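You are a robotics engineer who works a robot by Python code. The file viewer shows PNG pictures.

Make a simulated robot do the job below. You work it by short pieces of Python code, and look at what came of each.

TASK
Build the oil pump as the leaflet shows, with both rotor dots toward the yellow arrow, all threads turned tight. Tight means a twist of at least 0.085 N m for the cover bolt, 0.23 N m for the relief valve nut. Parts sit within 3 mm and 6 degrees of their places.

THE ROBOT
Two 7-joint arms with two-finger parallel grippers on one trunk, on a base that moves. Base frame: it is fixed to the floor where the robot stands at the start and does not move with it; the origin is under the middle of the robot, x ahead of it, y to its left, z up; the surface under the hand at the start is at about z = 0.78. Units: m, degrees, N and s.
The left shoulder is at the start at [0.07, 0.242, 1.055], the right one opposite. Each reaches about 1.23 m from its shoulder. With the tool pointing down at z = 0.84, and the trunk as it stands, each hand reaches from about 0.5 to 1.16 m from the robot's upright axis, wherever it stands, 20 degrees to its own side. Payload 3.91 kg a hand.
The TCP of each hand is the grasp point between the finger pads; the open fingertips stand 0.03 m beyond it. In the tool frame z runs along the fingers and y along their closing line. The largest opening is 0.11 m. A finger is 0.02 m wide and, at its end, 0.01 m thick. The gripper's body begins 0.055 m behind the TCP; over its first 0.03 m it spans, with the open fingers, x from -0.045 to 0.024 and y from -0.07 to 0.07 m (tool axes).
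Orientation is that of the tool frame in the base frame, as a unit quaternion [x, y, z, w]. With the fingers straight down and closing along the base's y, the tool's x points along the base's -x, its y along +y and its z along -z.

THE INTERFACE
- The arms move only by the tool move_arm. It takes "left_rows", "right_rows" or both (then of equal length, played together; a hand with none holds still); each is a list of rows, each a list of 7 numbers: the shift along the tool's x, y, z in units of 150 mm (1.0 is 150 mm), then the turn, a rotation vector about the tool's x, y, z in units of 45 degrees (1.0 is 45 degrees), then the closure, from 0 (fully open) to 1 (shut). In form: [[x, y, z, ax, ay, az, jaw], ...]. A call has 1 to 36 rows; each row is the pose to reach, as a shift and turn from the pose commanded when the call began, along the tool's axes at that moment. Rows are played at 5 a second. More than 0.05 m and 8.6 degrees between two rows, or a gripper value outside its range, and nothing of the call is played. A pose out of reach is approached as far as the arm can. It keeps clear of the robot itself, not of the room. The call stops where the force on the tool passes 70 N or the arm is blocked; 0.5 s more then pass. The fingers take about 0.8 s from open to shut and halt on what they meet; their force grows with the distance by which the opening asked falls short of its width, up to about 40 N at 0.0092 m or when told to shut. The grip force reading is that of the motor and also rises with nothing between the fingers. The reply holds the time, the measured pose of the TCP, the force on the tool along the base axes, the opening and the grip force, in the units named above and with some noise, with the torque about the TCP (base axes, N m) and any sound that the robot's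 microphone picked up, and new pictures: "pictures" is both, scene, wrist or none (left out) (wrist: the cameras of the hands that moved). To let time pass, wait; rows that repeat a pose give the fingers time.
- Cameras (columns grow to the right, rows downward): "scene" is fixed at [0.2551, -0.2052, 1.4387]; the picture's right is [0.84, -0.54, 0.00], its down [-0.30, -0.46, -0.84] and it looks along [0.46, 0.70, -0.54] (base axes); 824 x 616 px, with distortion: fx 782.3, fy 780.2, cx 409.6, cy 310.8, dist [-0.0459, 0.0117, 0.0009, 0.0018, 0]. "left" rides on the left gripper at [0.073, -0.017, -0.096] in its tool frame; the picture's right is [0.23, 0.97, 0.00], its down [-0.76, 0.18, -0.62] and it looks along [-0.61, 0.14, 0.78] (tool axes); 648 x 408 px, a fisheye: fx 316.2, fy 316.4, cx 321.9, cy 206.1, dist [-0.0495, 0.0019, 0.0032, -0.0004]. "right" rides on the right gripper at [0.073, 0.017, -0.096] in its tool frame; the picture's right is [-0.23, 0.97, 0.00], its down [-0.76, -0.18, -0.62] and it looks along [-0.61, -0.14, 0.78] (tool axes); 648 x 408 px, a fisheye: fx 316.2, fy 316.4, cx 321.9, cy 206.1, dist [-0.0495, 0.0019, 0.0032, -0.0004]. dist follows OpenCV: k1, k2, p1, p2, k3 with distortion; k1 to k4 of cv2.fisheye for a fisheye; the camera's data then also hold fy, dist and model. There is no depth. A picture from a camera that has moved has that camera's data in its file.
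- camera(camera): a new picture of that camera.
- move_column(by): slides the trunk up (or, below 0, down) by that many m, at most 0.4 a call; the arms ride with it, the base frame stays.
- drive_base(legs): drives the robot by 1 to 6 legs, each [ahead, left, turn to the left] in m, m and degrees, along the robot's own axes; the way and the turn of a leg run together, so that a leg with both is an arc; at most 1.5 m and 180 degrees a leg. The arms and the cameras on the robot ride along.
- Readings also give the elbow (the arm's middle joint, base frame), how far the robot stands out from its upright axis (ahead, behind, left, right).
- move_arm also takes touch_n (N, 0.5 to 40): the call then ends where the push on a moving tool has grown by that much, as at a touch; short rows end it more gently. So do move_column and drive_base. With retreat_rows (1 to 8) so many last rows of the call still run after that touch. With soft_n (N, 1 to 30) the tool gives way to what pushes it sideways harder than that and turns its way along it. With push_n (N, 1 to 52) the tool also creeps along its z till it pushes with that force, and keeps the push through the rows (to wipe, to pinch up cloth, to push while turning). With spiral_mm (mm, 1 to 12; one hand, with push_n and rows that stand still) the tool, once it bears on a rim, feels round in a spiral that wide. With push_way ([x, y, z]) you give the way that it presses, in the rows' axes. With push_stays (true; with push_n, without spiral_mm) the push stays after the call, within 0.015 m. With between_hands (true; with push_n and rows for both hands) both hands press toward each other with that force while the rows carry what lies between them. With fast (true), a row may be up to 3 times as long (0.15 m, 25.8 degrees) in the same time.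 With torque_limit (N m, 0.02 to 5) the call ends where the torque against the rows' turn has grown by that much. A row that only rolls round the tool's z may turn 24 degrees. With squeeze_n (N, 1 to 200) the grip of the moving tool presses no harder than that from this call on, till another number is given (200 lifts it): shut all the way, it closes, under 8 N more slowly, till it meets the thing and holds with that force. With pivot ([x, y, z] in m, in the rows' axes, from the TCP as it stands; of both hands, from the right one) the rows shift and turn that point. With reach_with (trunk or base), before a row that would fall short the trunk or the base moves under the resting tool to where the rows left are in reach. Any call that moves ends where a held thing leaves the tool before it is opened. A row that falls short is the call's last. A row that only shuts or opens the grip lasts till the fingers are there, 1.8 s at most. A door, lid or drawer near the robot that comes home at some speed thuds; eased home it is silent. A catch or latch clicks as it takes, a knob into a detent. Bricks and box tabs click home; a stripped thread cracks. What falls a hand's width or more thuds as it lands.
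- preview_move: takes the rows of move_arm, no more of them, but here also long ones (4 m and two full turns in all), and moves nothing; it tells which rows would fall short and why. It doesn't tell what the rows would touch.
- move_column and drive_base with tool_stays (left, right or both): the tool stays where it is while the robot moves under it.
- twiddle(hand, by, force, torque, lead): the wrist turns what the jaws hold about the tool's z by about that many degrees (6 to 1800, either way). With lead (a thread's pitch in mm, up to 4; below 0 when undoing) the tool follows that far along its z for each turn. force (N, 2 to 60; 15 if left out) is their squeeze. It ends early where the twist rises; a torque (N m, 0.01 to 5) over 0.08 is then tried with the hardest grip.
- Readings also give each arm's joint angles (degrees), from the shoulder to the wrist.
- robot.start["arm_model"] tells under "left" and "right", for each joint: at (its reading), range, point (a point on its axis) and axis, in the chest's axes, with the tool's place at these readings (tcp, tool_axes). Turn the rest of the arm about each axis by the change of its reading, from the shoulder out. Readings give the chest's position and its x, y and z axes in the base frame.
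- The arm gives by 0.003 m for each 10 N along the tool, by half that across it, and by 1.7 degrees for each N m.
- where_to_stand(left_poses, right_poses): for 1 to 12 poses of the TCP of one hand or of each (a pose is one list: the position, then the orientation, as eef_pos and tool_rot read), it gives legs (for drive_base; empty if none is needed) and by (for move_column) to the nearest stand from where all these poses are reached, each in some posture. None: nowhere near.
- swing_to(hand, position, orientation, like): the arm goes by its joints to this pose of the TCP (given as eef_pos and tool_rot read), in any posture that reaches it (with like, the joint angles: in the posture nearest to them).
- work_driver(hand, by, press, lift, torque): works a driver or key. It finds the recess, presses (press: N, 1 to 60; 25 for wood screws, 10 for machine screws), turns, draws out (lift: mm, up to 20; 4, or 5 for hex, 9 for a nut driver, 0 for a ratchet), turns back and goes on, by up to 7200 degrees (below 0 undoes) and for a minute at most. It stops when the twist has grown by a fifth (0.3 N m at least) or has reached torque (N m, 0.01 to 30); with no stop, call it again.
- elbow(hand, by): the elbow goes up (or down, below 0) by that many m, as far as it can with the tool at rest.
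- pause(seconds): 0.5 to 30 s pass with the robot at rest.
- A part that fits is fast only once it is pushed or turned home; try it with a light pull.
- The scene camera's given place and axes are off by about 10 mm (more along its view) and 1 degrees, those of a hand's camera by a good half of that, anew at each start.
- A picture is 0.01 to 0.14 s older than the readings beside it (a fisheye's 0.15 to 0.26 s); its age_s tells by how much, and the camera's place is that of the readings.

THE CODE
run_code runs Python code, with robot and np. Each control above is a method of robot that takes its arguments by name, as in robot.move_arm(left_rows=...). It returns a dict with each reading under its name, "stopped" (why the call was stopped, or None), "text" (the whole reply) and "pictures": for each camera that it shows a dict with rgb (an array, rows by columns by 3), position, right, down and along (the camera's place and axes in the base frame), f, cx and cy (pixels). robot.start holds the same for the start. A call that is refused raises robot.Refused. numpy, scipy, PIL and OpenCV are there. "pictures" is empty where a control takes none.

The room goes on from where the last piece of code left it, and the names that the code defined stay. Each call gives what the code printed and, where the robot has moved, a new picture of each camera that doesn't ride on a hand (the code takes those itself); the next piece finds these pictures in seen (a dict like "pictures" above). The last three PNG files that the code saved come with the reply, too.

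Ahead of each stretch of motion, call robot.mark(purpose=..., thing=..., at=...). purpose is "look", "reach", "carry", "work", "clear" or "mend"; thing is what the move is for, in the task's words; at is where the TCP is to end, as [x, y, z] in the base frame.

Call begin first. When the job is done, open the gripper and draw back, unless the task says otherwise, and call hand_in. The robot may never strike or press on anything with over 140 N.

Request:
begin()

```text
The code runs in /workdir/runs/start0.
clock: 0.0
left_eef_pos: [0.5415, 0.7105, 1.0809]
left_tool_rot: [-0.001, 1.0, -0.002, -0.001]
left_ft_force: [0.4, 0.0, 0.0]
left_ft_torque: [0.01, 0.0, 0.01]
left_finger_gap: 0.11
left_finger_force: 0.0
left_joint angles: [28.7, 103.2, -14.2, 105.2, 105.2, -100.8, 11.9]
left_elbow: [0.046, 0.7707, 1.1731]
right_eef_pos: [0.6394, 0.0488, 1.0629]
right_tool_rot: [0.0, 1.0, 0.0, 0.0]
right_ft_force: [-0.2, -0.1, 0.1]
right_ft_torque: [0.03, -0.03, 0.03]
right_finger_gap: 0.1099
right_finger_force: 0.1
right_joint angles: [86.7, 21.1, -63.0, 109.6, -84.3, 115.1, -91.1]
right_elbow: [0.5886, -0.4065, 1.0427]
trunk travel left (down, up): [-0.5, 0.44]
robot x, y, heading: [0.0009, -0.0002, -0.1]
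stands out: [0.699, 0.27, 0.857, 0.489]
chest position: [0.0079, 0.0048, 1.054]
chest axes: [[1.0, 0.0, -0.0075], [0.0, 1.0, -0.0043], [0.0075, 0.0043, 1.0]]
at 0 s; pictures: scene
```

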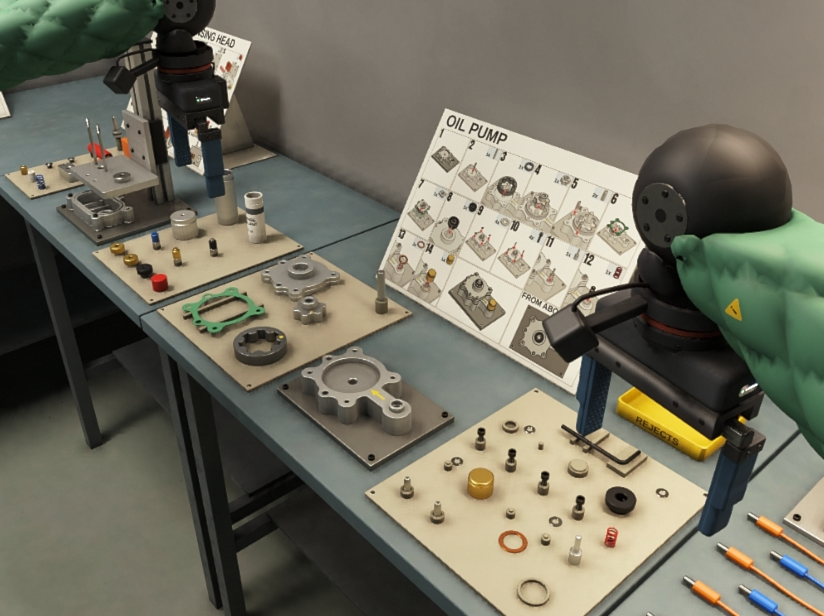

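```python
from PIL import Image
import cv2
print(robot.start.keys())
for k,v in robot.start.items():
    if k not in('pictures','text'): print(k,v)
def save(im,name,scale=1,box=None):
    a=im['rgb'] if isinstance(im,dict) else im
    I=Image.fromarray(a)
    if box: I=I.crop(box)
    if scale!=1: I=I.resize((int(I.width*scale),int(I.height*scale)),Image.LANCZOS)
    I.save(name)
P={}
for c in ['scene','left','right']:
    r=robot.camera(camera=c)
    P[c]=r['pictures'][c]
    print({k:v for k,v in P[c].items() if k!='rgb'})
save(P['scene'],'s.png',4,(370,90,660,410))
save(P['left'],'l.png',2)
save(P['right'],'r.png',2)
```

```text
dict_keys(['stopped', 'text', 'clock', 'left_eef_pos', 'left_tool_rot', 'left_ft_force', 'left_ft_torque', 'left_finger_gap', 'left_finger_force', 'left_joint angles', 'left_elbow', 'right_eef_pos', 'right_tool_rot', 'right_ft_force', 'right_ft_torque', 'right_finger_gap', 'right_finger_force', 'right_joint angles', 'right_elbow', 'trunk travel left (down, up)', 'robot x, y, heading', 'stands out', 'chest position', 'chest axes', 'pictures', 'arm_model'])
stopped None
clock 0.0
left_eef_pos [0.5415, 0.7105, 1.0809]
left_tool_rot [-0.001, 1.0, -0.002, -0.001]
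left_ft_force [0.4, 0.0, 0.0]
left_ft_torque [0.01, 0.0, 0.01]
left_finger_gap 0.11
left_finger_force 0.0
left_joint angles [28.7, 103.2, -14.2, 105.2, 105.2, -100.8, 11.9]
left_elbow [0.046, 0.7707, 1.1731]
right_eef_pos [0.6394, 0.0488, 1.0629]
right_tool_rot [0.0, 1.0, 0.0, 0.0]
right_ft_force [-0.2, -0.1, 0.1]
right_ft_torque [0.03, -0.03, 0.03]
right_finger_gap 0.1099
right_finger_force 0.1
right_joint angles [86.7, 21.1, -63.0, 109.6, -84.3, 115.1, -91.1]
right_elbow [0.5886, -0.4065, 1.0427]
trunk travel left (down, up) [-0.5, 0.44]
robot x, y, heading [0.0009, -0.0002, -0.1]
stands out [0.699, 0.27, 0.857, 0.489]
chest position [0.0079, 0.0048, 1.054]
chest axes [[1.0, 0.0, -0.0075], [0.0, 1.0, -0.0043], [0.0075, 0.0043, 1.0]]
arm_model {'left': {'at': [28.66, 103.2, -14.23, 105.24, 105.18, -100.84, 11.91], 'range': [[-66.0, 170.0], [-23.0, 147.0], [-147.0, 147.0], [2.0, 144.0], [-164.0, 164.0], [-115.0, 115.0], [-172.0, 172.0]], 'point': [[0.0621, 0.1513, 0.0019], [0.0621, 0.2379, 0.0022], [0.0441, 0.3957, 0.0353], [0.0378, 0.766, 0.1222], [0.1964, 0.769, 0.1639], [0.5219, 0.7002, 0.2316], [0.5226, 0.7006, 0.1766]], 'axis': [[0.0, -1.0, -0.0043], [0.8739, -0.0021, 0.4861], [0.111, -0.9727, -0.2038], [0.2439, 0.2255, -0.9432], [-0.9587, 0.2025, -0.1995], [-0.2048, -0.9788, -0.0093], [-0.0134, -0.0067, 0.9999]], 'slides': [False, False, False, False, False, False, False], 'tcp': [0.5244, 0.7015, 0.0417], 'tool_axes': [[-0.9999, -0.0014, -0.0134], [-0.0015, 1.0, 0.0067], [0.0134, 0.0067, -0.9999]]}, 'right': {'at': [86.72, 21.11, -62.98, 109.59, -84.34, 115.14, -91.05], 'range': [[-66.0, 170.0], [-23.0, 147.0], [-147.0, 147.0], [2.0, 144.0], [-164.0, 164.0], [-115.0, 115.0], [-172.0, 172.0]], 'point': [[0.0621, -0.1605, 0.0005], [0.0621, -0.2471, 0.0001], [0.2133,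 -0.3055, -0.0077], [0.5788, -0.4109, -0.0094], [0.6173, -0.2691, 0.0634], [0.6209, 0.037, 0.21], [0.6217, 0.0374, 0.155]], 'axis': [[0.0, -1.0, -0.0043], [-0.0498, 0.0043, -0.9988], [0.9318, -0.3598, -0.048], [-0.119, -0.4277, 0.8961], [0.0107, 0.9019, 0.4319], [-0.9997, 0.0185, -0.014], [0.0141, 0.0075, -0.9999]], 'slides': [False, False, False, False, False, False, False], 'tcp': [0.6236, 0.0385, 0.02], 'tool_axes': [[-0.9999, 0.0001, -0.0141], [0.0, 1.0, 0.0075], [0.0141, 0.0075, -0.9999]]}}
{'position': array([ 0.2551, -0.2052,  1.4387]), 'right': array([ 0.8389, -0.5442,  0.    ]), 'down': array([-0.2955, -0.4556, -0.8397]), 'along': array([ 0.457 ,  0.7045, -0.543 ]), 'f': 782.3, 'cx': 409.6, 'cy': 310.8, 'fy': 780.2, 'dist': array([-0.0459,  0.0117,  0.0009,  0.0018,  0.    ]), 'model': 'radial', 'age_s': 0.028}
{'position': array([0.4677, 0.6942, 1.1768]), 'right': array([-2.290e-01,  9.734e-01, -4.000e-04]), 'down': array([0.7619, 0.1795, 0.6223]), 'along': array([ 0.6058,  0.1422, -0.7828]), 'f': 316.2, 'cx': 321.9, 'cy': 206.1, 'fy': 316.4, 'dist': array([-0.0495,  0.0019,  0.0032, -0.0004]), 'model': 'fisheye', 'age_s': 0.185}
{'position': array([0.5672, 0.0641, 1.1589]), 'right': array([ 0.2266,  0.974 , -0.0023]), 'down': array([ 0.7619, -0.1757,  0.6235]), 'along': array([ 0.6069, -0.1431, -0.7819]), 'f': 316.2, 'cx': 321.9, 'cy': 206.1, 'fy': 316.4, 'dist': array([-0.0495,  0.0019,  0.0032, -0.0004]), 'model': 'fisheye', 'age_s': 0.226}
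at 0 s; pictures: s.png, l.png, r.png
```

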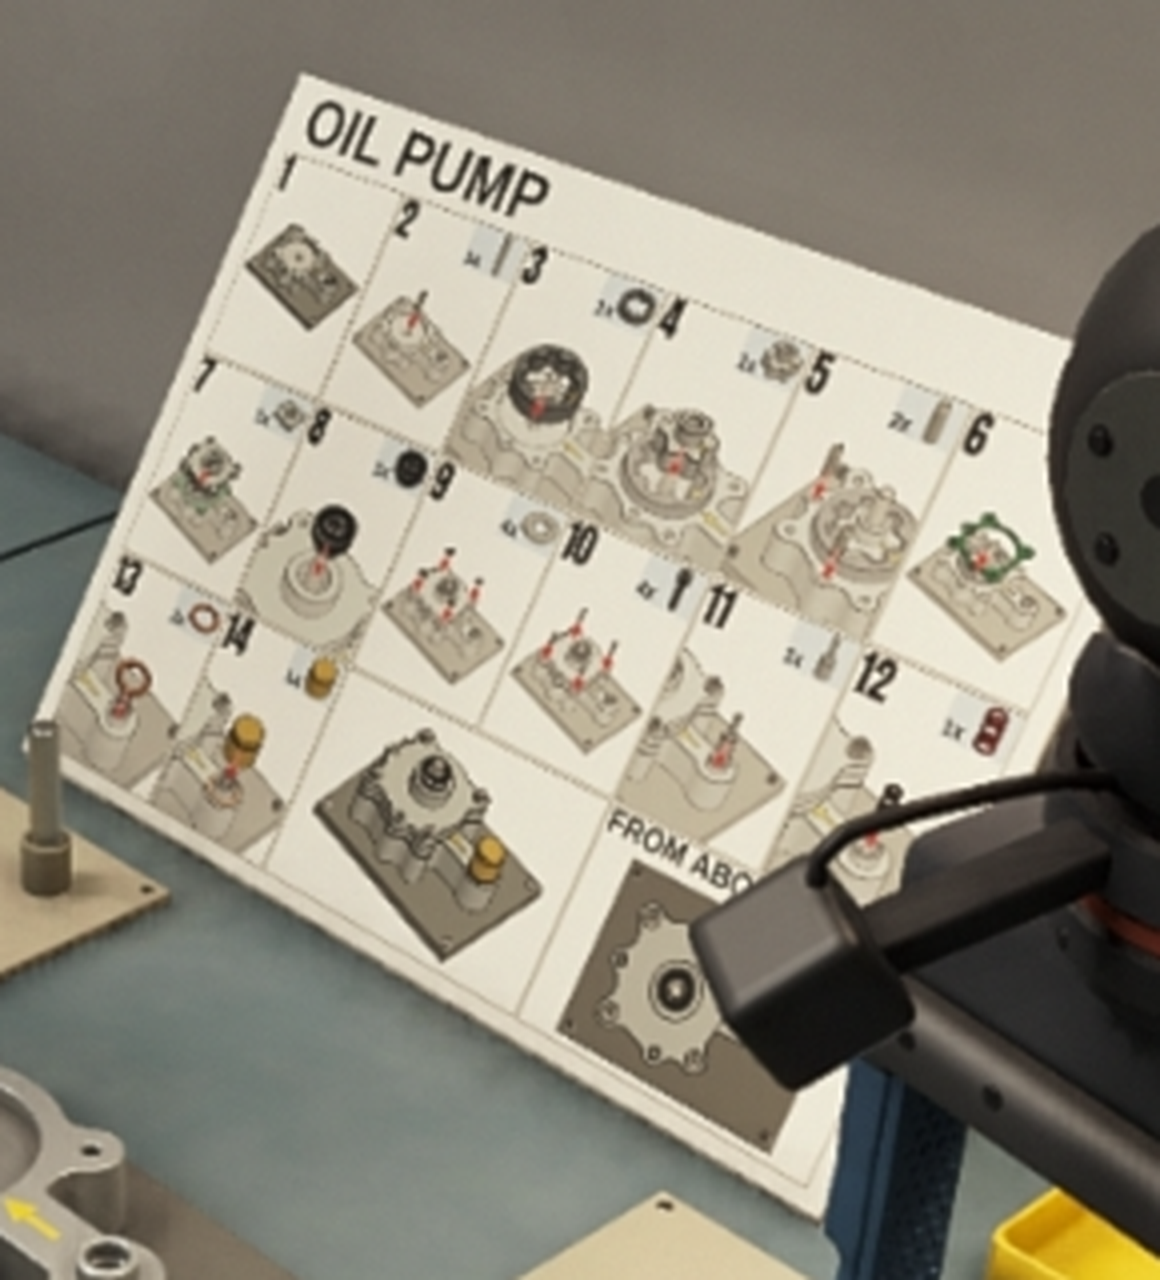

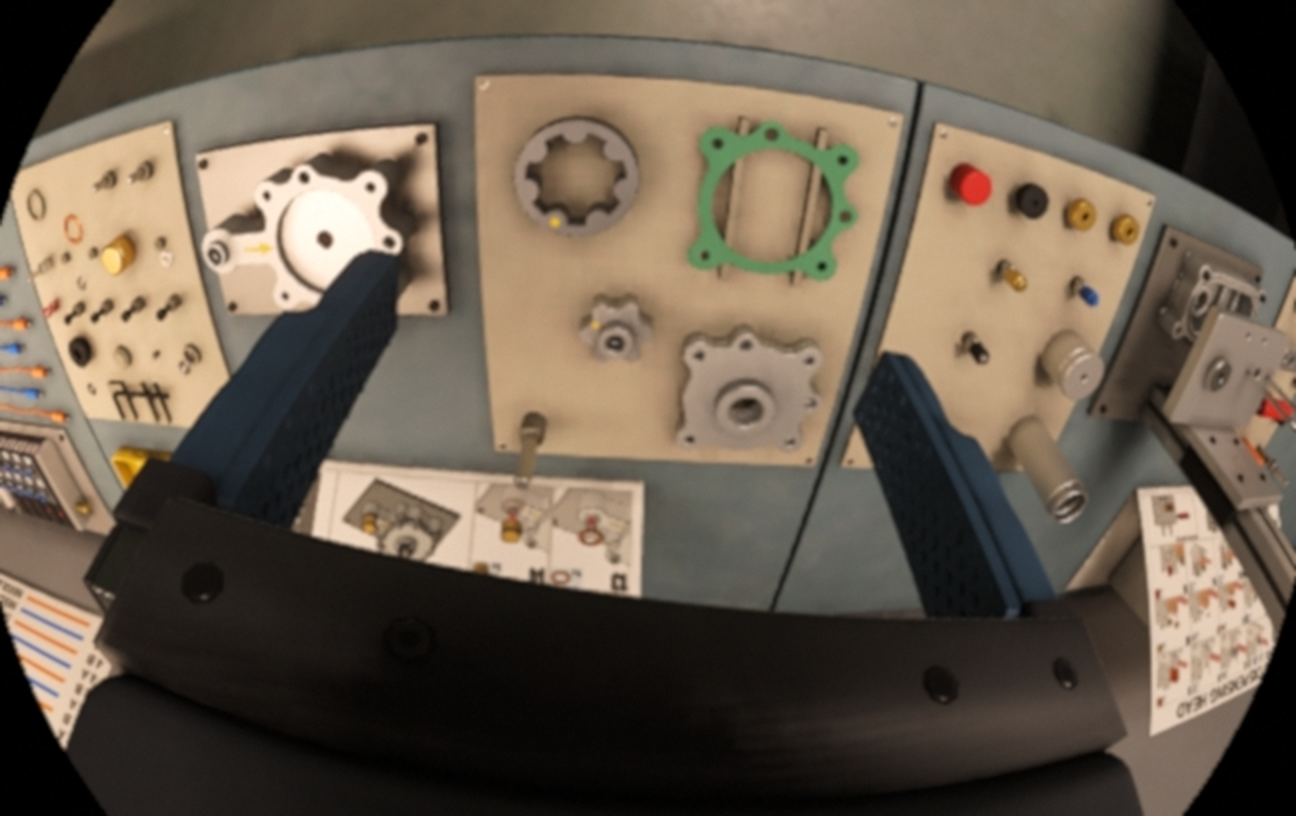

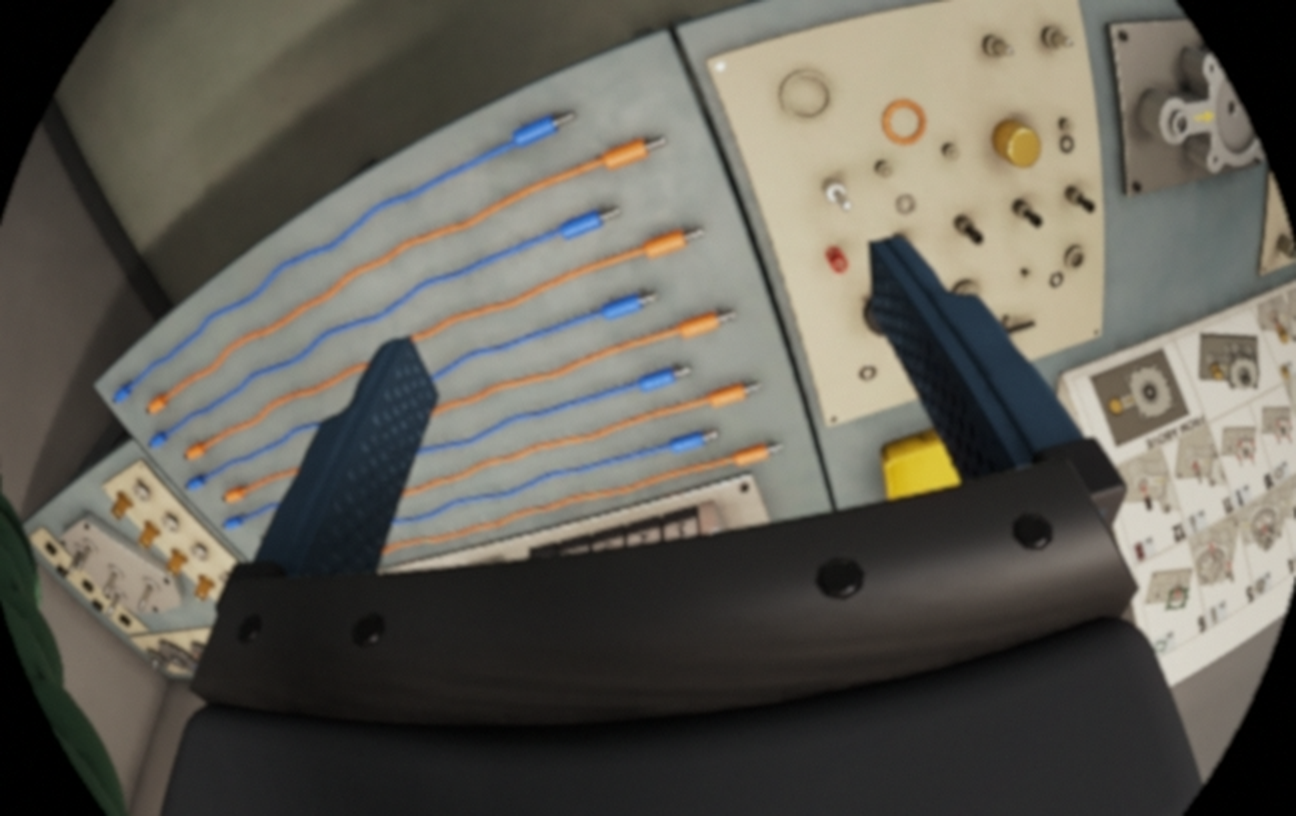

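```python
def cam(c,n=1):
    ims=[robot.camera(camera=c)['pictures'][c] for i in range(n)]
    p=dict(ims[-1])
    p['rgb']=np.clip(np.mean([i['rgb'].astype(float) for i in ims],axis=0)+.5,0,255).astype(np.uint8)
    for k in ('position','right','down','along'):
        p[k]=np.mean([i[k] for i in ims],axis=0)
    return p
S0=cam('scene',8); L0=cam('left',6); R0=cam('right',6)
save(S0,'a.png',4,(350,380,720,616))
save(S0,'b.png',5,(150,235,470,480))
save(S0,'c.png',6,(380,110,640,350))
```

```text
at 0 s; pictures: a.png, b.png, c.png
```

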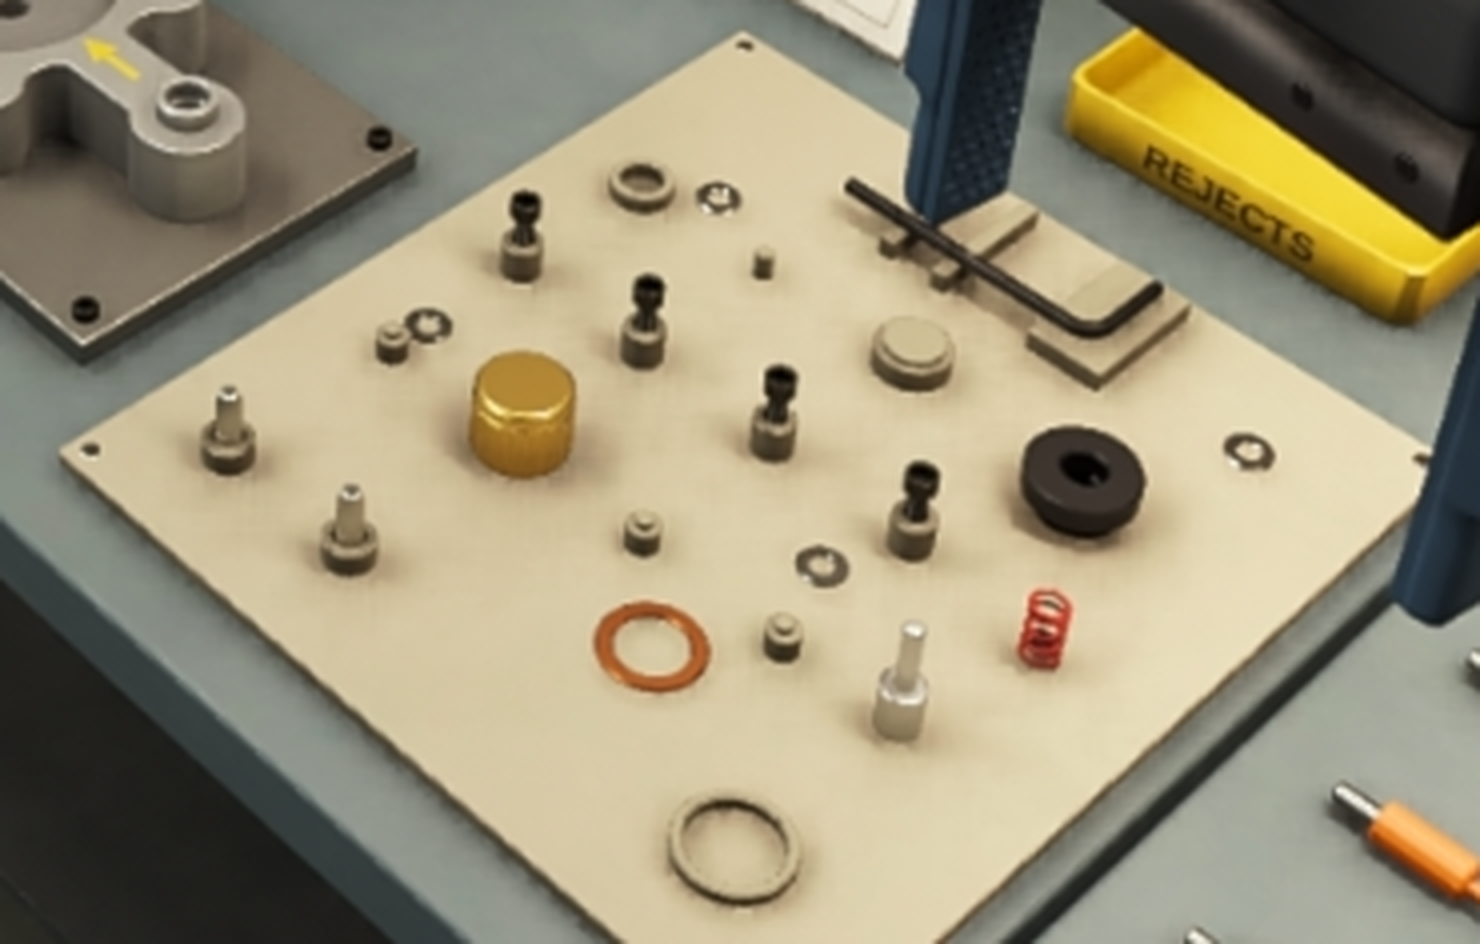

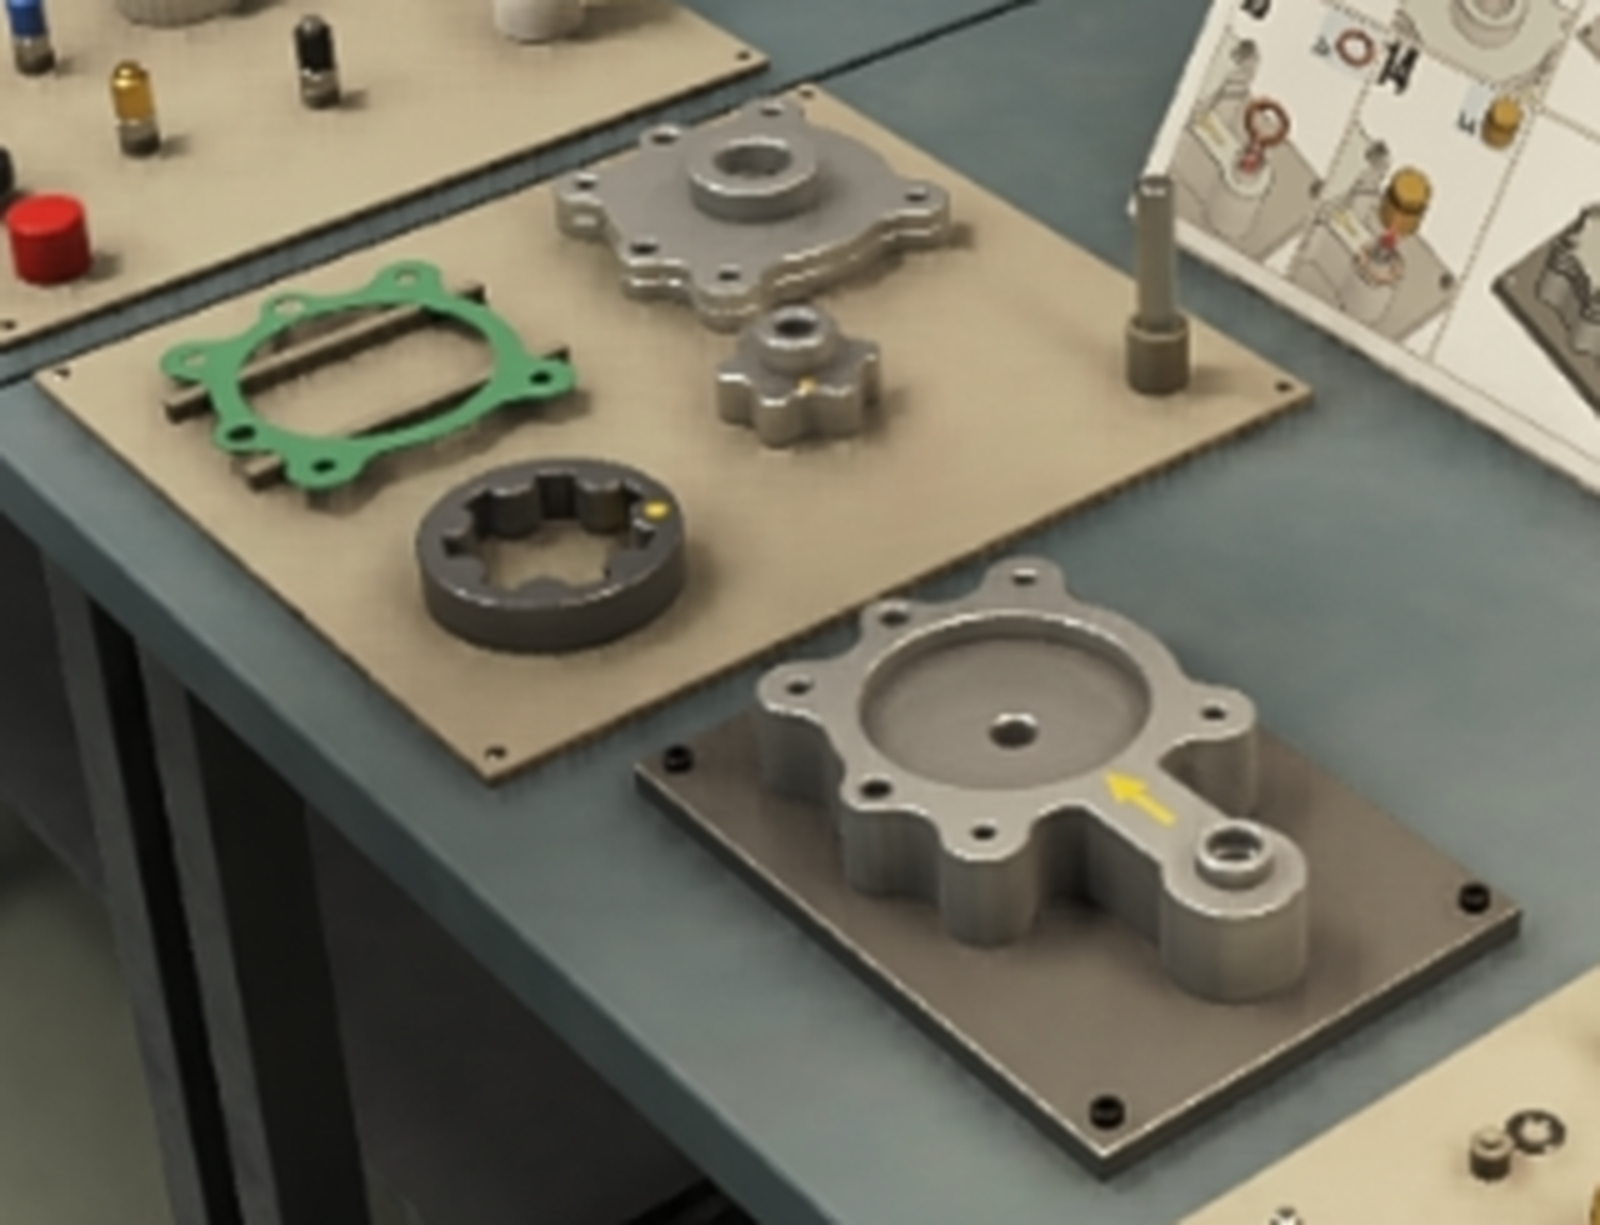

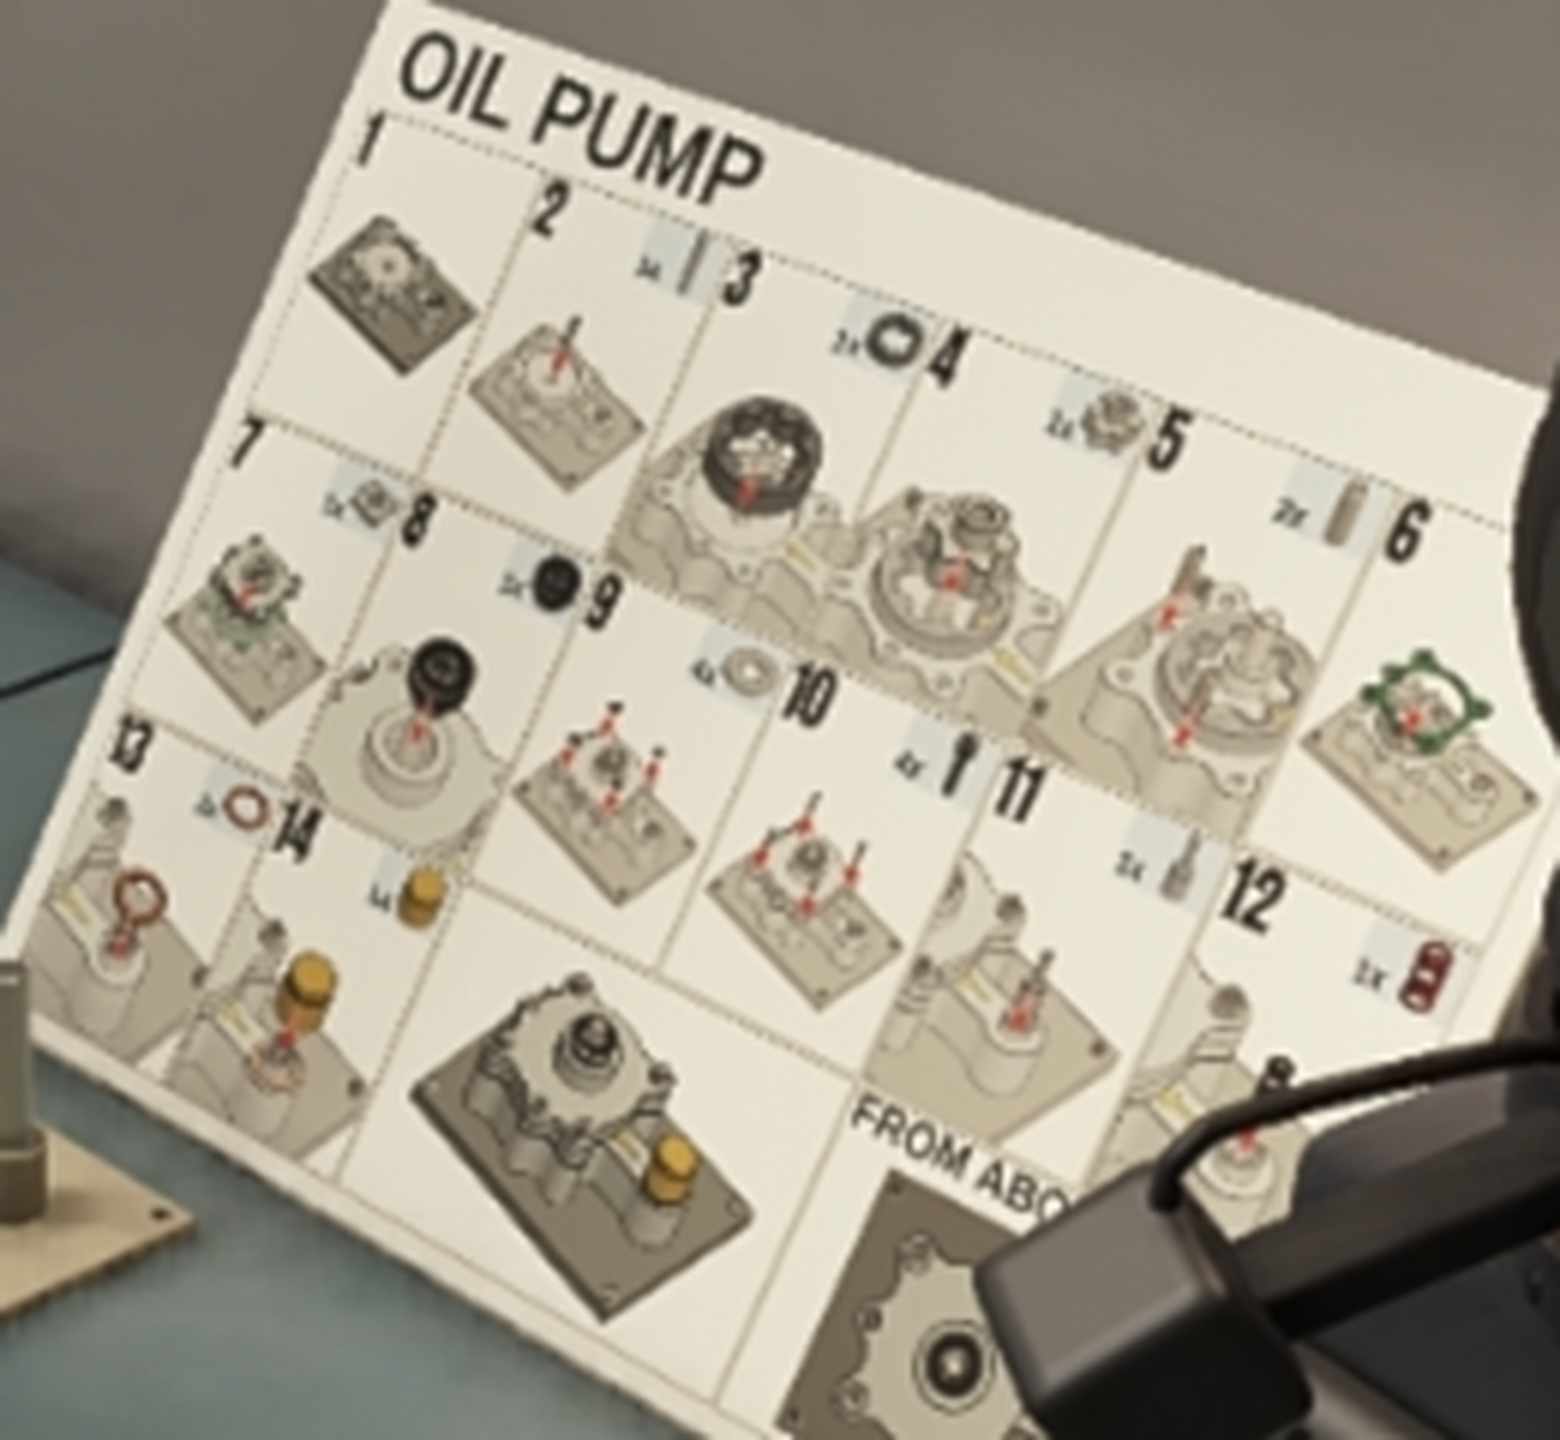

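```python
from scipy.spatial.transform import Rotation as Rot
from scipy.optimize import least_squares
from PIL import ImageDraw
def Rm(p): 
    M=np.array([p['right'],p['down'],p['along']]).T
    u,s,vt=np.linalg.svd(M); return u@vt
def proj(p,X):
    X=np.asarray(X,float); sh=X.shape[:-1]
    c=(X.reshape(-1,3)-p['position'])@Rm(p)
    d=p['dist']
    if p['model']=='fisheye':
        r=np.hypot(c[:,0],c[:,1]); th=np.arctan2(r,c[:,2])
        td=th*(1+d[0]*th**2+d[1]*th**4+d[2]*th**6+d[3]*th**8)
        s=td/np.maximum(r,1e-12); x=c[:,0]*s; y=c[:,1]*s
    else:
        a=c[:,0]/c[:,2]; b=c[:,1]/c[:,2]; r2=a*a+b*b
        k=1+d[0]*r2+d[1]*r2**2+d[4]*r2**3
        x=a*k+2*d[2]*a*b+d[3]*(r2+2*a*a); y=b*k+d[2]*(r2+2*b*b)+2*d[3]*a*b
    return np.stack([p['f']*x+p['cx'],p['fy']*y+p['cy']],-1).reshape(sh+(2,))
def ray(p,uv):
    uv=np.asarray(uv,float).reshape(-1,2); d=p['dist']
    x=(uv[:,0]-p['cx'])/p['f']; y=(uv[:,1]-p['cy'])/p['fy']
    if p['model']=='fisheye':
        td=np.hypot(x,y); th=td.copy()
        for i in range(20): th=td/(1+d[0]*th**2+d[1]*th**4+d[2]*th**6+d[3]*th**8)
        s=np.sin(th)/np.maximum(td,1e-12); c=np.stack([x*s,y*s,np.cos(th)],-1)
    else:
        K=np.array([[p['f'],0,p['cx']],[0,p['fy'],p['cy']],[0,0,1]])
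        n=cv2.undistortPoints(uv.reshape(-1,1,2),K,np.array(d)).reshape(-1,2)
        c=np.c_[n,np.ones(len(n))]; c/=np.linalg.norm(c,axis=1)[:,None]
    return c@Rm(p).T
def onz(p,uv,z):
    r=ray(p,uv); t=(z-p['position'][2])/r[:,2]
    return np.squeeze(p['position']+r*t[:,None])
def tri(obs):
    A=np.zeros((3,3));b=np.zeros(3)
    for p,uv in obs:
        r=ray(p,uv)[0]; M=np.eye(3)-np.outer(r,r); A+=M; b+=M@p['position']
    X=np.linalg.solve(A,b)
    return X,[np.round(proj(p,X)-uv,1) for p,uv in obs]
def ortho(p,z,x0,x1,y0,y1,res=0.0003,grid=0.01,name=None,marks=()):
    # picture: up=+x, left=+y
    xs=np.arange(x1,x0,-res); ys=np.arange(y1,y0,-res)
    X,Y=np.meshgrid(xs,ys,indexing='ij')
    uv=proj(p,np.stack([X,Y,np.full_like(X,z)],-1)).astype(np.float32)
    a=cv2.remap(p['rgb'],uv[...,0],uv[...,1],cv2.INTER_CUBIC)
    I=Image.fromarray(a)
    if grid:
        D=ImageDraw.Draw(I)
        for x in np.arange(np.ceil(x0/grid)*grid,x1,grid):
            r=(x1-x)/res; D.line([(0,r),(8,r)],fill=(255,0,0)); D.text((10,r-5),'%.3f'%x,fill=(255,0,0))
            for y in np.arange(np.ceil(y0/grid)*grid,y1,grid):
                c=(y1-y)/res; D.line([(c-2,r),(c+2,r)],fill=(0,255,255)); D.line([(c,r-2),(c,r+2)],fill=(0,255,255))
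        for y in np.arange(np.ceil(y0/grid)*grid,y1,grid):
            c=(y1-y)/res; D.line([(c,0),(c,8)],fill=(255,0,0)); D.text((c-12,10),'%.3f'%y,fill=(255,0,0))
    D=ImageDraw.Draw(I)
    for m in marks:
        c=(y1-m[1])/res; r=(x1-m[0])/res; q=(m[2] if len(m)>2 else 0.0005)/res
        D.ellipse([c-q,r-q,c+q,r+q],outline=(255,0,255))
    if name: I.save(name)
    return np.array(I)
ortho(S0,0.785,0.42,0.85,0.05,0.9,0.0005,0.05,'a.png')
ortho(L0,0.785,0.42,0.85,0.05,0.9,0.0005,0.05,'b.png')
ortho(R0,0.785,0.42,0.85,0.05,0.9,0.0005,0.05,'c.png');
```

```text
at 0 s; pictures: a.png, b.png, c.png
```

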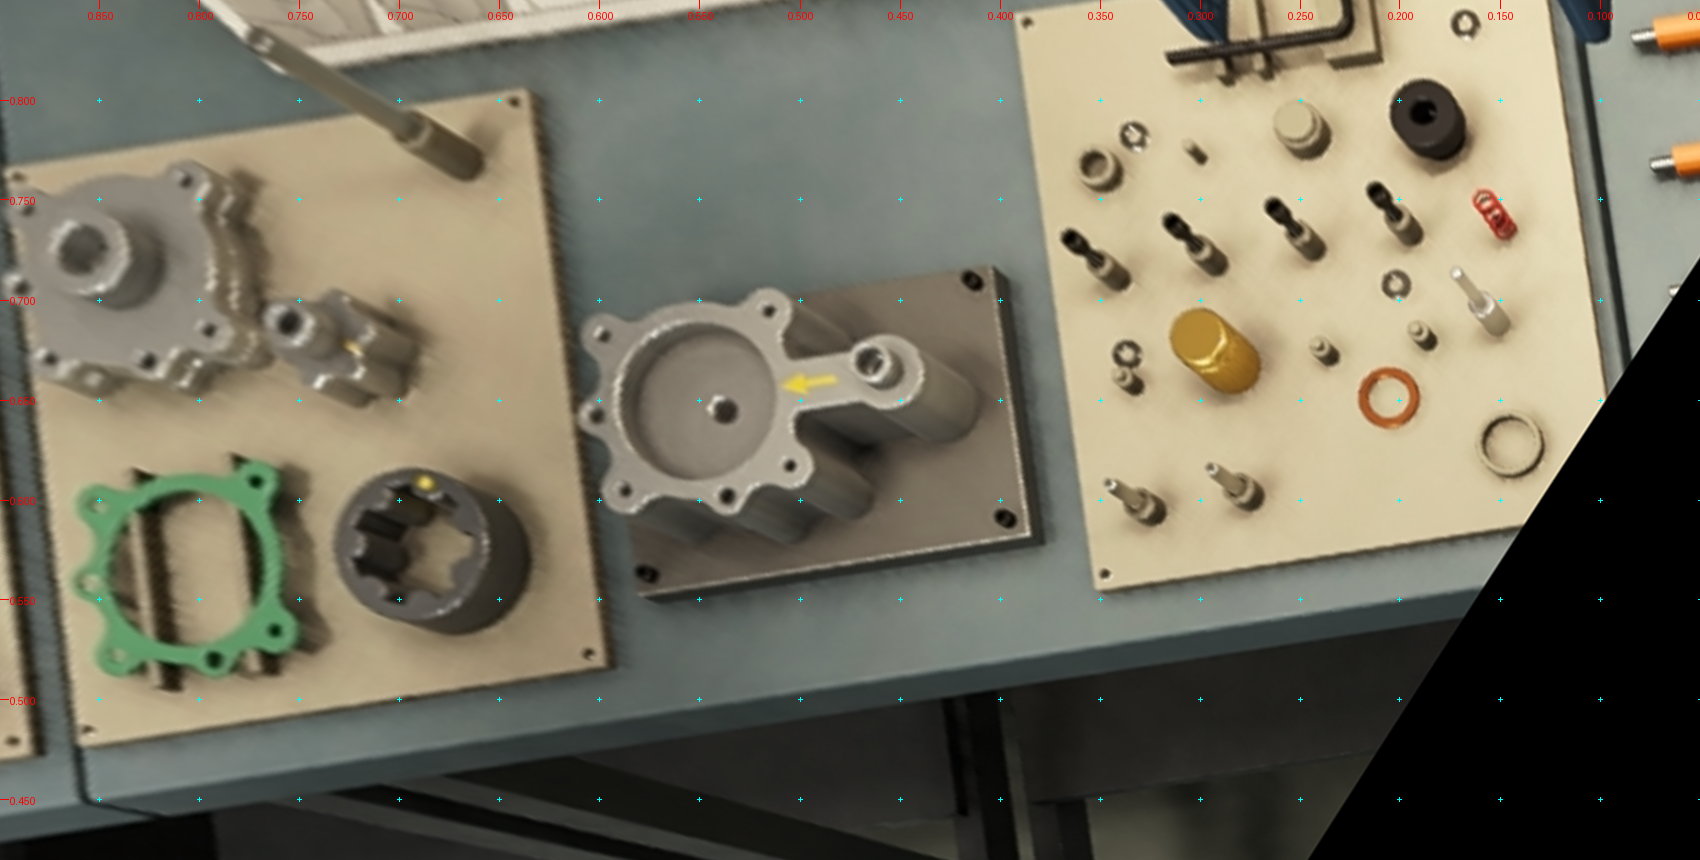

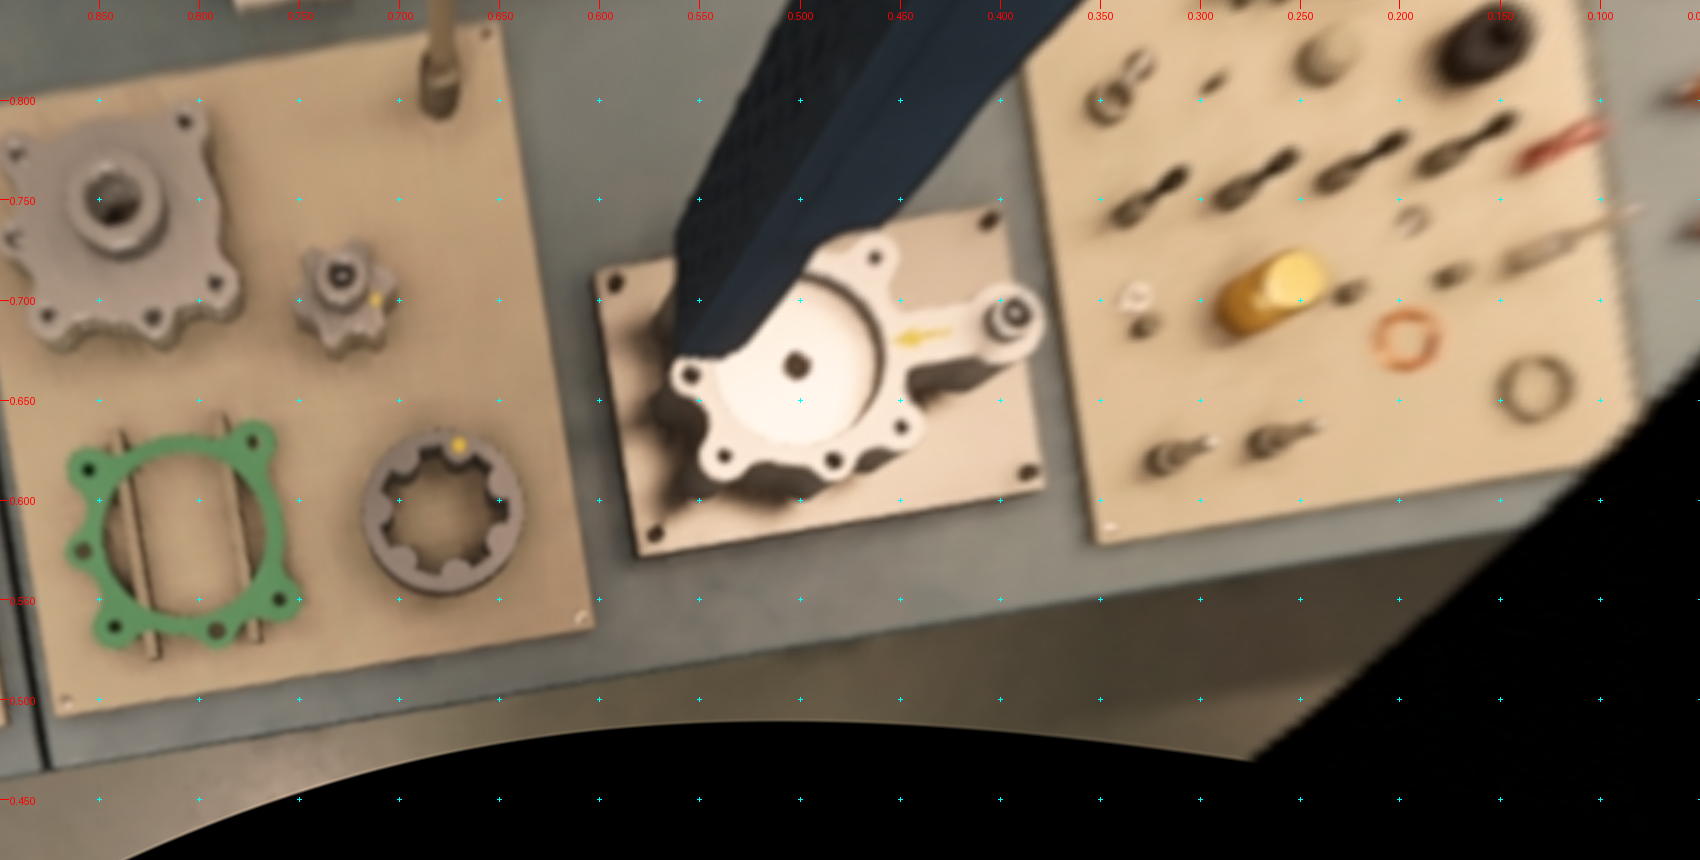

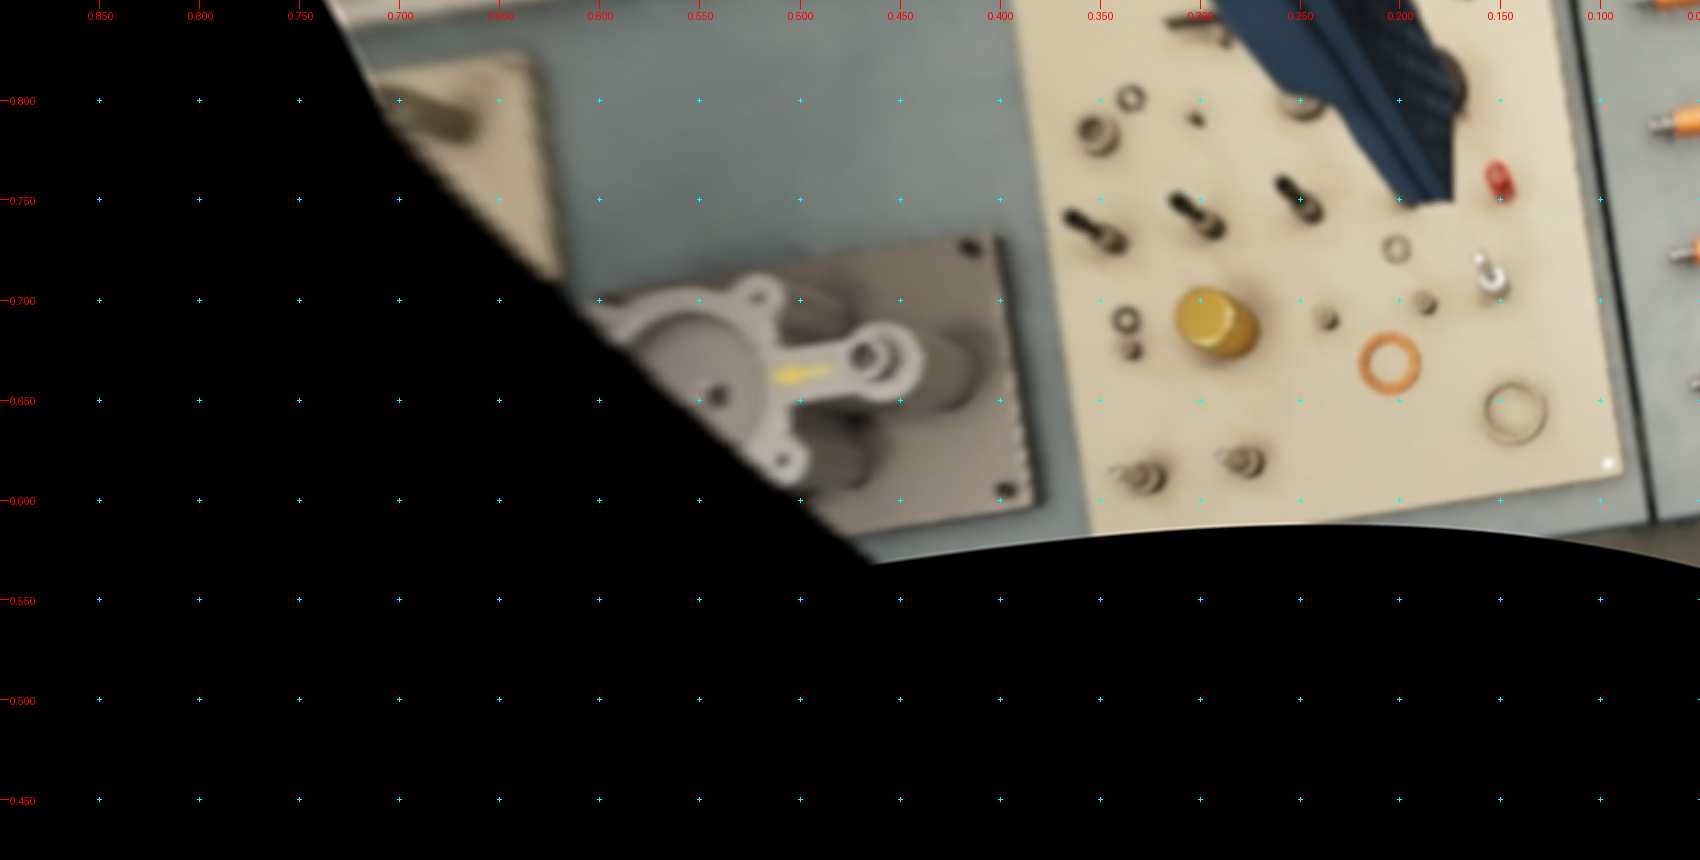

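```python
for i in range(4):
    r=robot.camera(camera='left'); print(r['text'][:300]); print(list(r.keys())); p=r['pictures']['left']; print(p['position'],p['along'],p['age_s'])
print([m for m in dir(robot) if not m.startswith('_')])
def qyaw(deg): # fingers down, yaw about base z
    return (Rot.from_euler('z',deg,degrees=True)*Rot.from_quat([0,1,0,0])).as_quat()
for nm,pos in dict(shaft=[0.79,0.675,0.87],cover=[0.74,0.83,0.83],gasket=[0.57,0.8,0.82],pump=[0.65,0.5,0.85],seal=[0.8,0.18,0.815],wash=[0.85,0.16,0.81],dowel=[0.61,0.32,0.82]).items():
    for h in ('left','right'):
        out=[]
        for yw in (-90,-45,8,53,98,143):
            r=robot.where_to_stand(**{h+'_poses':[list(pos)+list(qyaw(yw))]})
            out.append((r.get('legs'),r.get('by')))
        print(nm,h,out)
print(r)
```

```text
taken
['stopped', 'text', 'taken', 'pictures']
[0.4677 0.6942 1.1768] [ 0.6058  0.1422 -0.7828] 0.185
taken
['stopped', 'text', 'taken', 'pictures']
[0.4677 0.6942 1.1768] [ 0.6058  0.1422 -0.7828] 0.185
taken
['stopped', 'text', 'taken', 'pictures']
[0.4677 0.6942 1.1768] [ 0.6058  0.1422 -0.7828] 0.185
taken
['stopped', 'text', 'taken', 'pictures']
[0.4677 0.6942 1.1768] [ 0.6058  0.1422 -0.7828] 0.185
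['Refused', 'start']
shaft left [([], 0.0), ([], 0.0), ([], 0.0), ([], 0.0), ([], 0.0), ([], 0.0)]
shaft right [([[0.15, 0.3, 0.0]], 0.0), ([[0.15, 0.3, 0.0]], 0.0), ([[0.15, 0.3, 0.0]], 0.0), ([[0.15, 0.3, 0.0]], 0.0), ([[0.15, 0.3, 0.0]], 0.0), ([[0.15, 0.3, 0.0]], 0.0)]
cover left [([[0.075, 0.0, 0.0]], 0.0), ([[0.075, 0.0, 0.0]], 0.0), ([[0.075, 0.0, 0.0]], 0.0), ([[0.075, 0.0, 0.0]], 0.0), ([[0.075, 0.0, 0.0]], 0.0), ([[0.075, 0.0, 0.0]], 0.0)]
cover right [([[0.225, 0.375, 0.0]], 0.0), ([[0.225, 0.375, 0.0]], 0.0), ([[0.225, 0.375, 0.0]], 0.0), ([[0.225, 0.375, 0.0]], 0.0), ([[0.225, 0.375, 0.0]], 0.0), ([[0.225, 0.375, 0.0]], 0.0)]
gasket left [([], 0.0), ([], 0.0), ([], 0.0), ([], 0.0), ([], 0.0), ([], 0.0)]
gasket right [([[0.0, 0.375, 0.0]], 0.0), ([[0.0, 0.375, 0.0]], 0.0), ([[0.0, 0.375, 0.0]], 0.0), ([[0.0, 0.375, 0.0]], 0.0), ([[0.0, 0.375, 0.0]], 0.0), ([[0.0, 0.375, 0.0]], 0.0)]
pump left [([], 0.0), ([], 0.0), ([], 0.0), ([], 0.0), ([], 0.0), ([], 0.0)]
pump right [([[0.075, 0.075, 0.0]], 0.0), ([[0.075, 0.075, 0.0]], 0.0), ([[0.075, 0.075, 0.0]], 0.0), ([[0.075, 0.075, 0.0]], 0.0), ([[0.075, 0.075, 0.0]], 0.0), ([[0.075, 0.075, 0.0]], 0.0)]
seal left [([], 0.0), ([], 0.0), ([], 0.0), ([], 0.0), ([], 0.0), ([], 0.0)]
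seal right [([], 0.0), ([], 0.0), ([], 0.0), ([], 0.0), ([], 0.0), ([], 0.0)]
wash left [([], 0.0), ([], 0.0), ([], 0.0), ([], 0.0), ([], 0.0), ([], 0.0)]
wash right [([[0.075, 0.0, 0.0]], 0.0), ([[0.075, 0.0, 0.0]], 0.0), ([[0.075, 0.0, 0.0]], 0.0), ([[0.075, 0.0, 0.0]], 0.0), ([[0.075, 0.0, 0.0]], 0.0), ([[0.075, 0.0, 0.0]], 0.0)]
dowel left [([], 0.0), ([], 0.0), ([], 0.0), ([], 0.0), ([], 0.0), ([], 0.0)]
dowel right [([], 0.0), ([], 0.0), ([], 0.0), ([], 0.0), ([], 0.0), ([], 0.0)]
{'stopped': None, 'text': 'legs: []\nby: 0.0', 'legs': [], 'by': 0.0, 'pictures': {}}
at 0 s; pictures: scene
```

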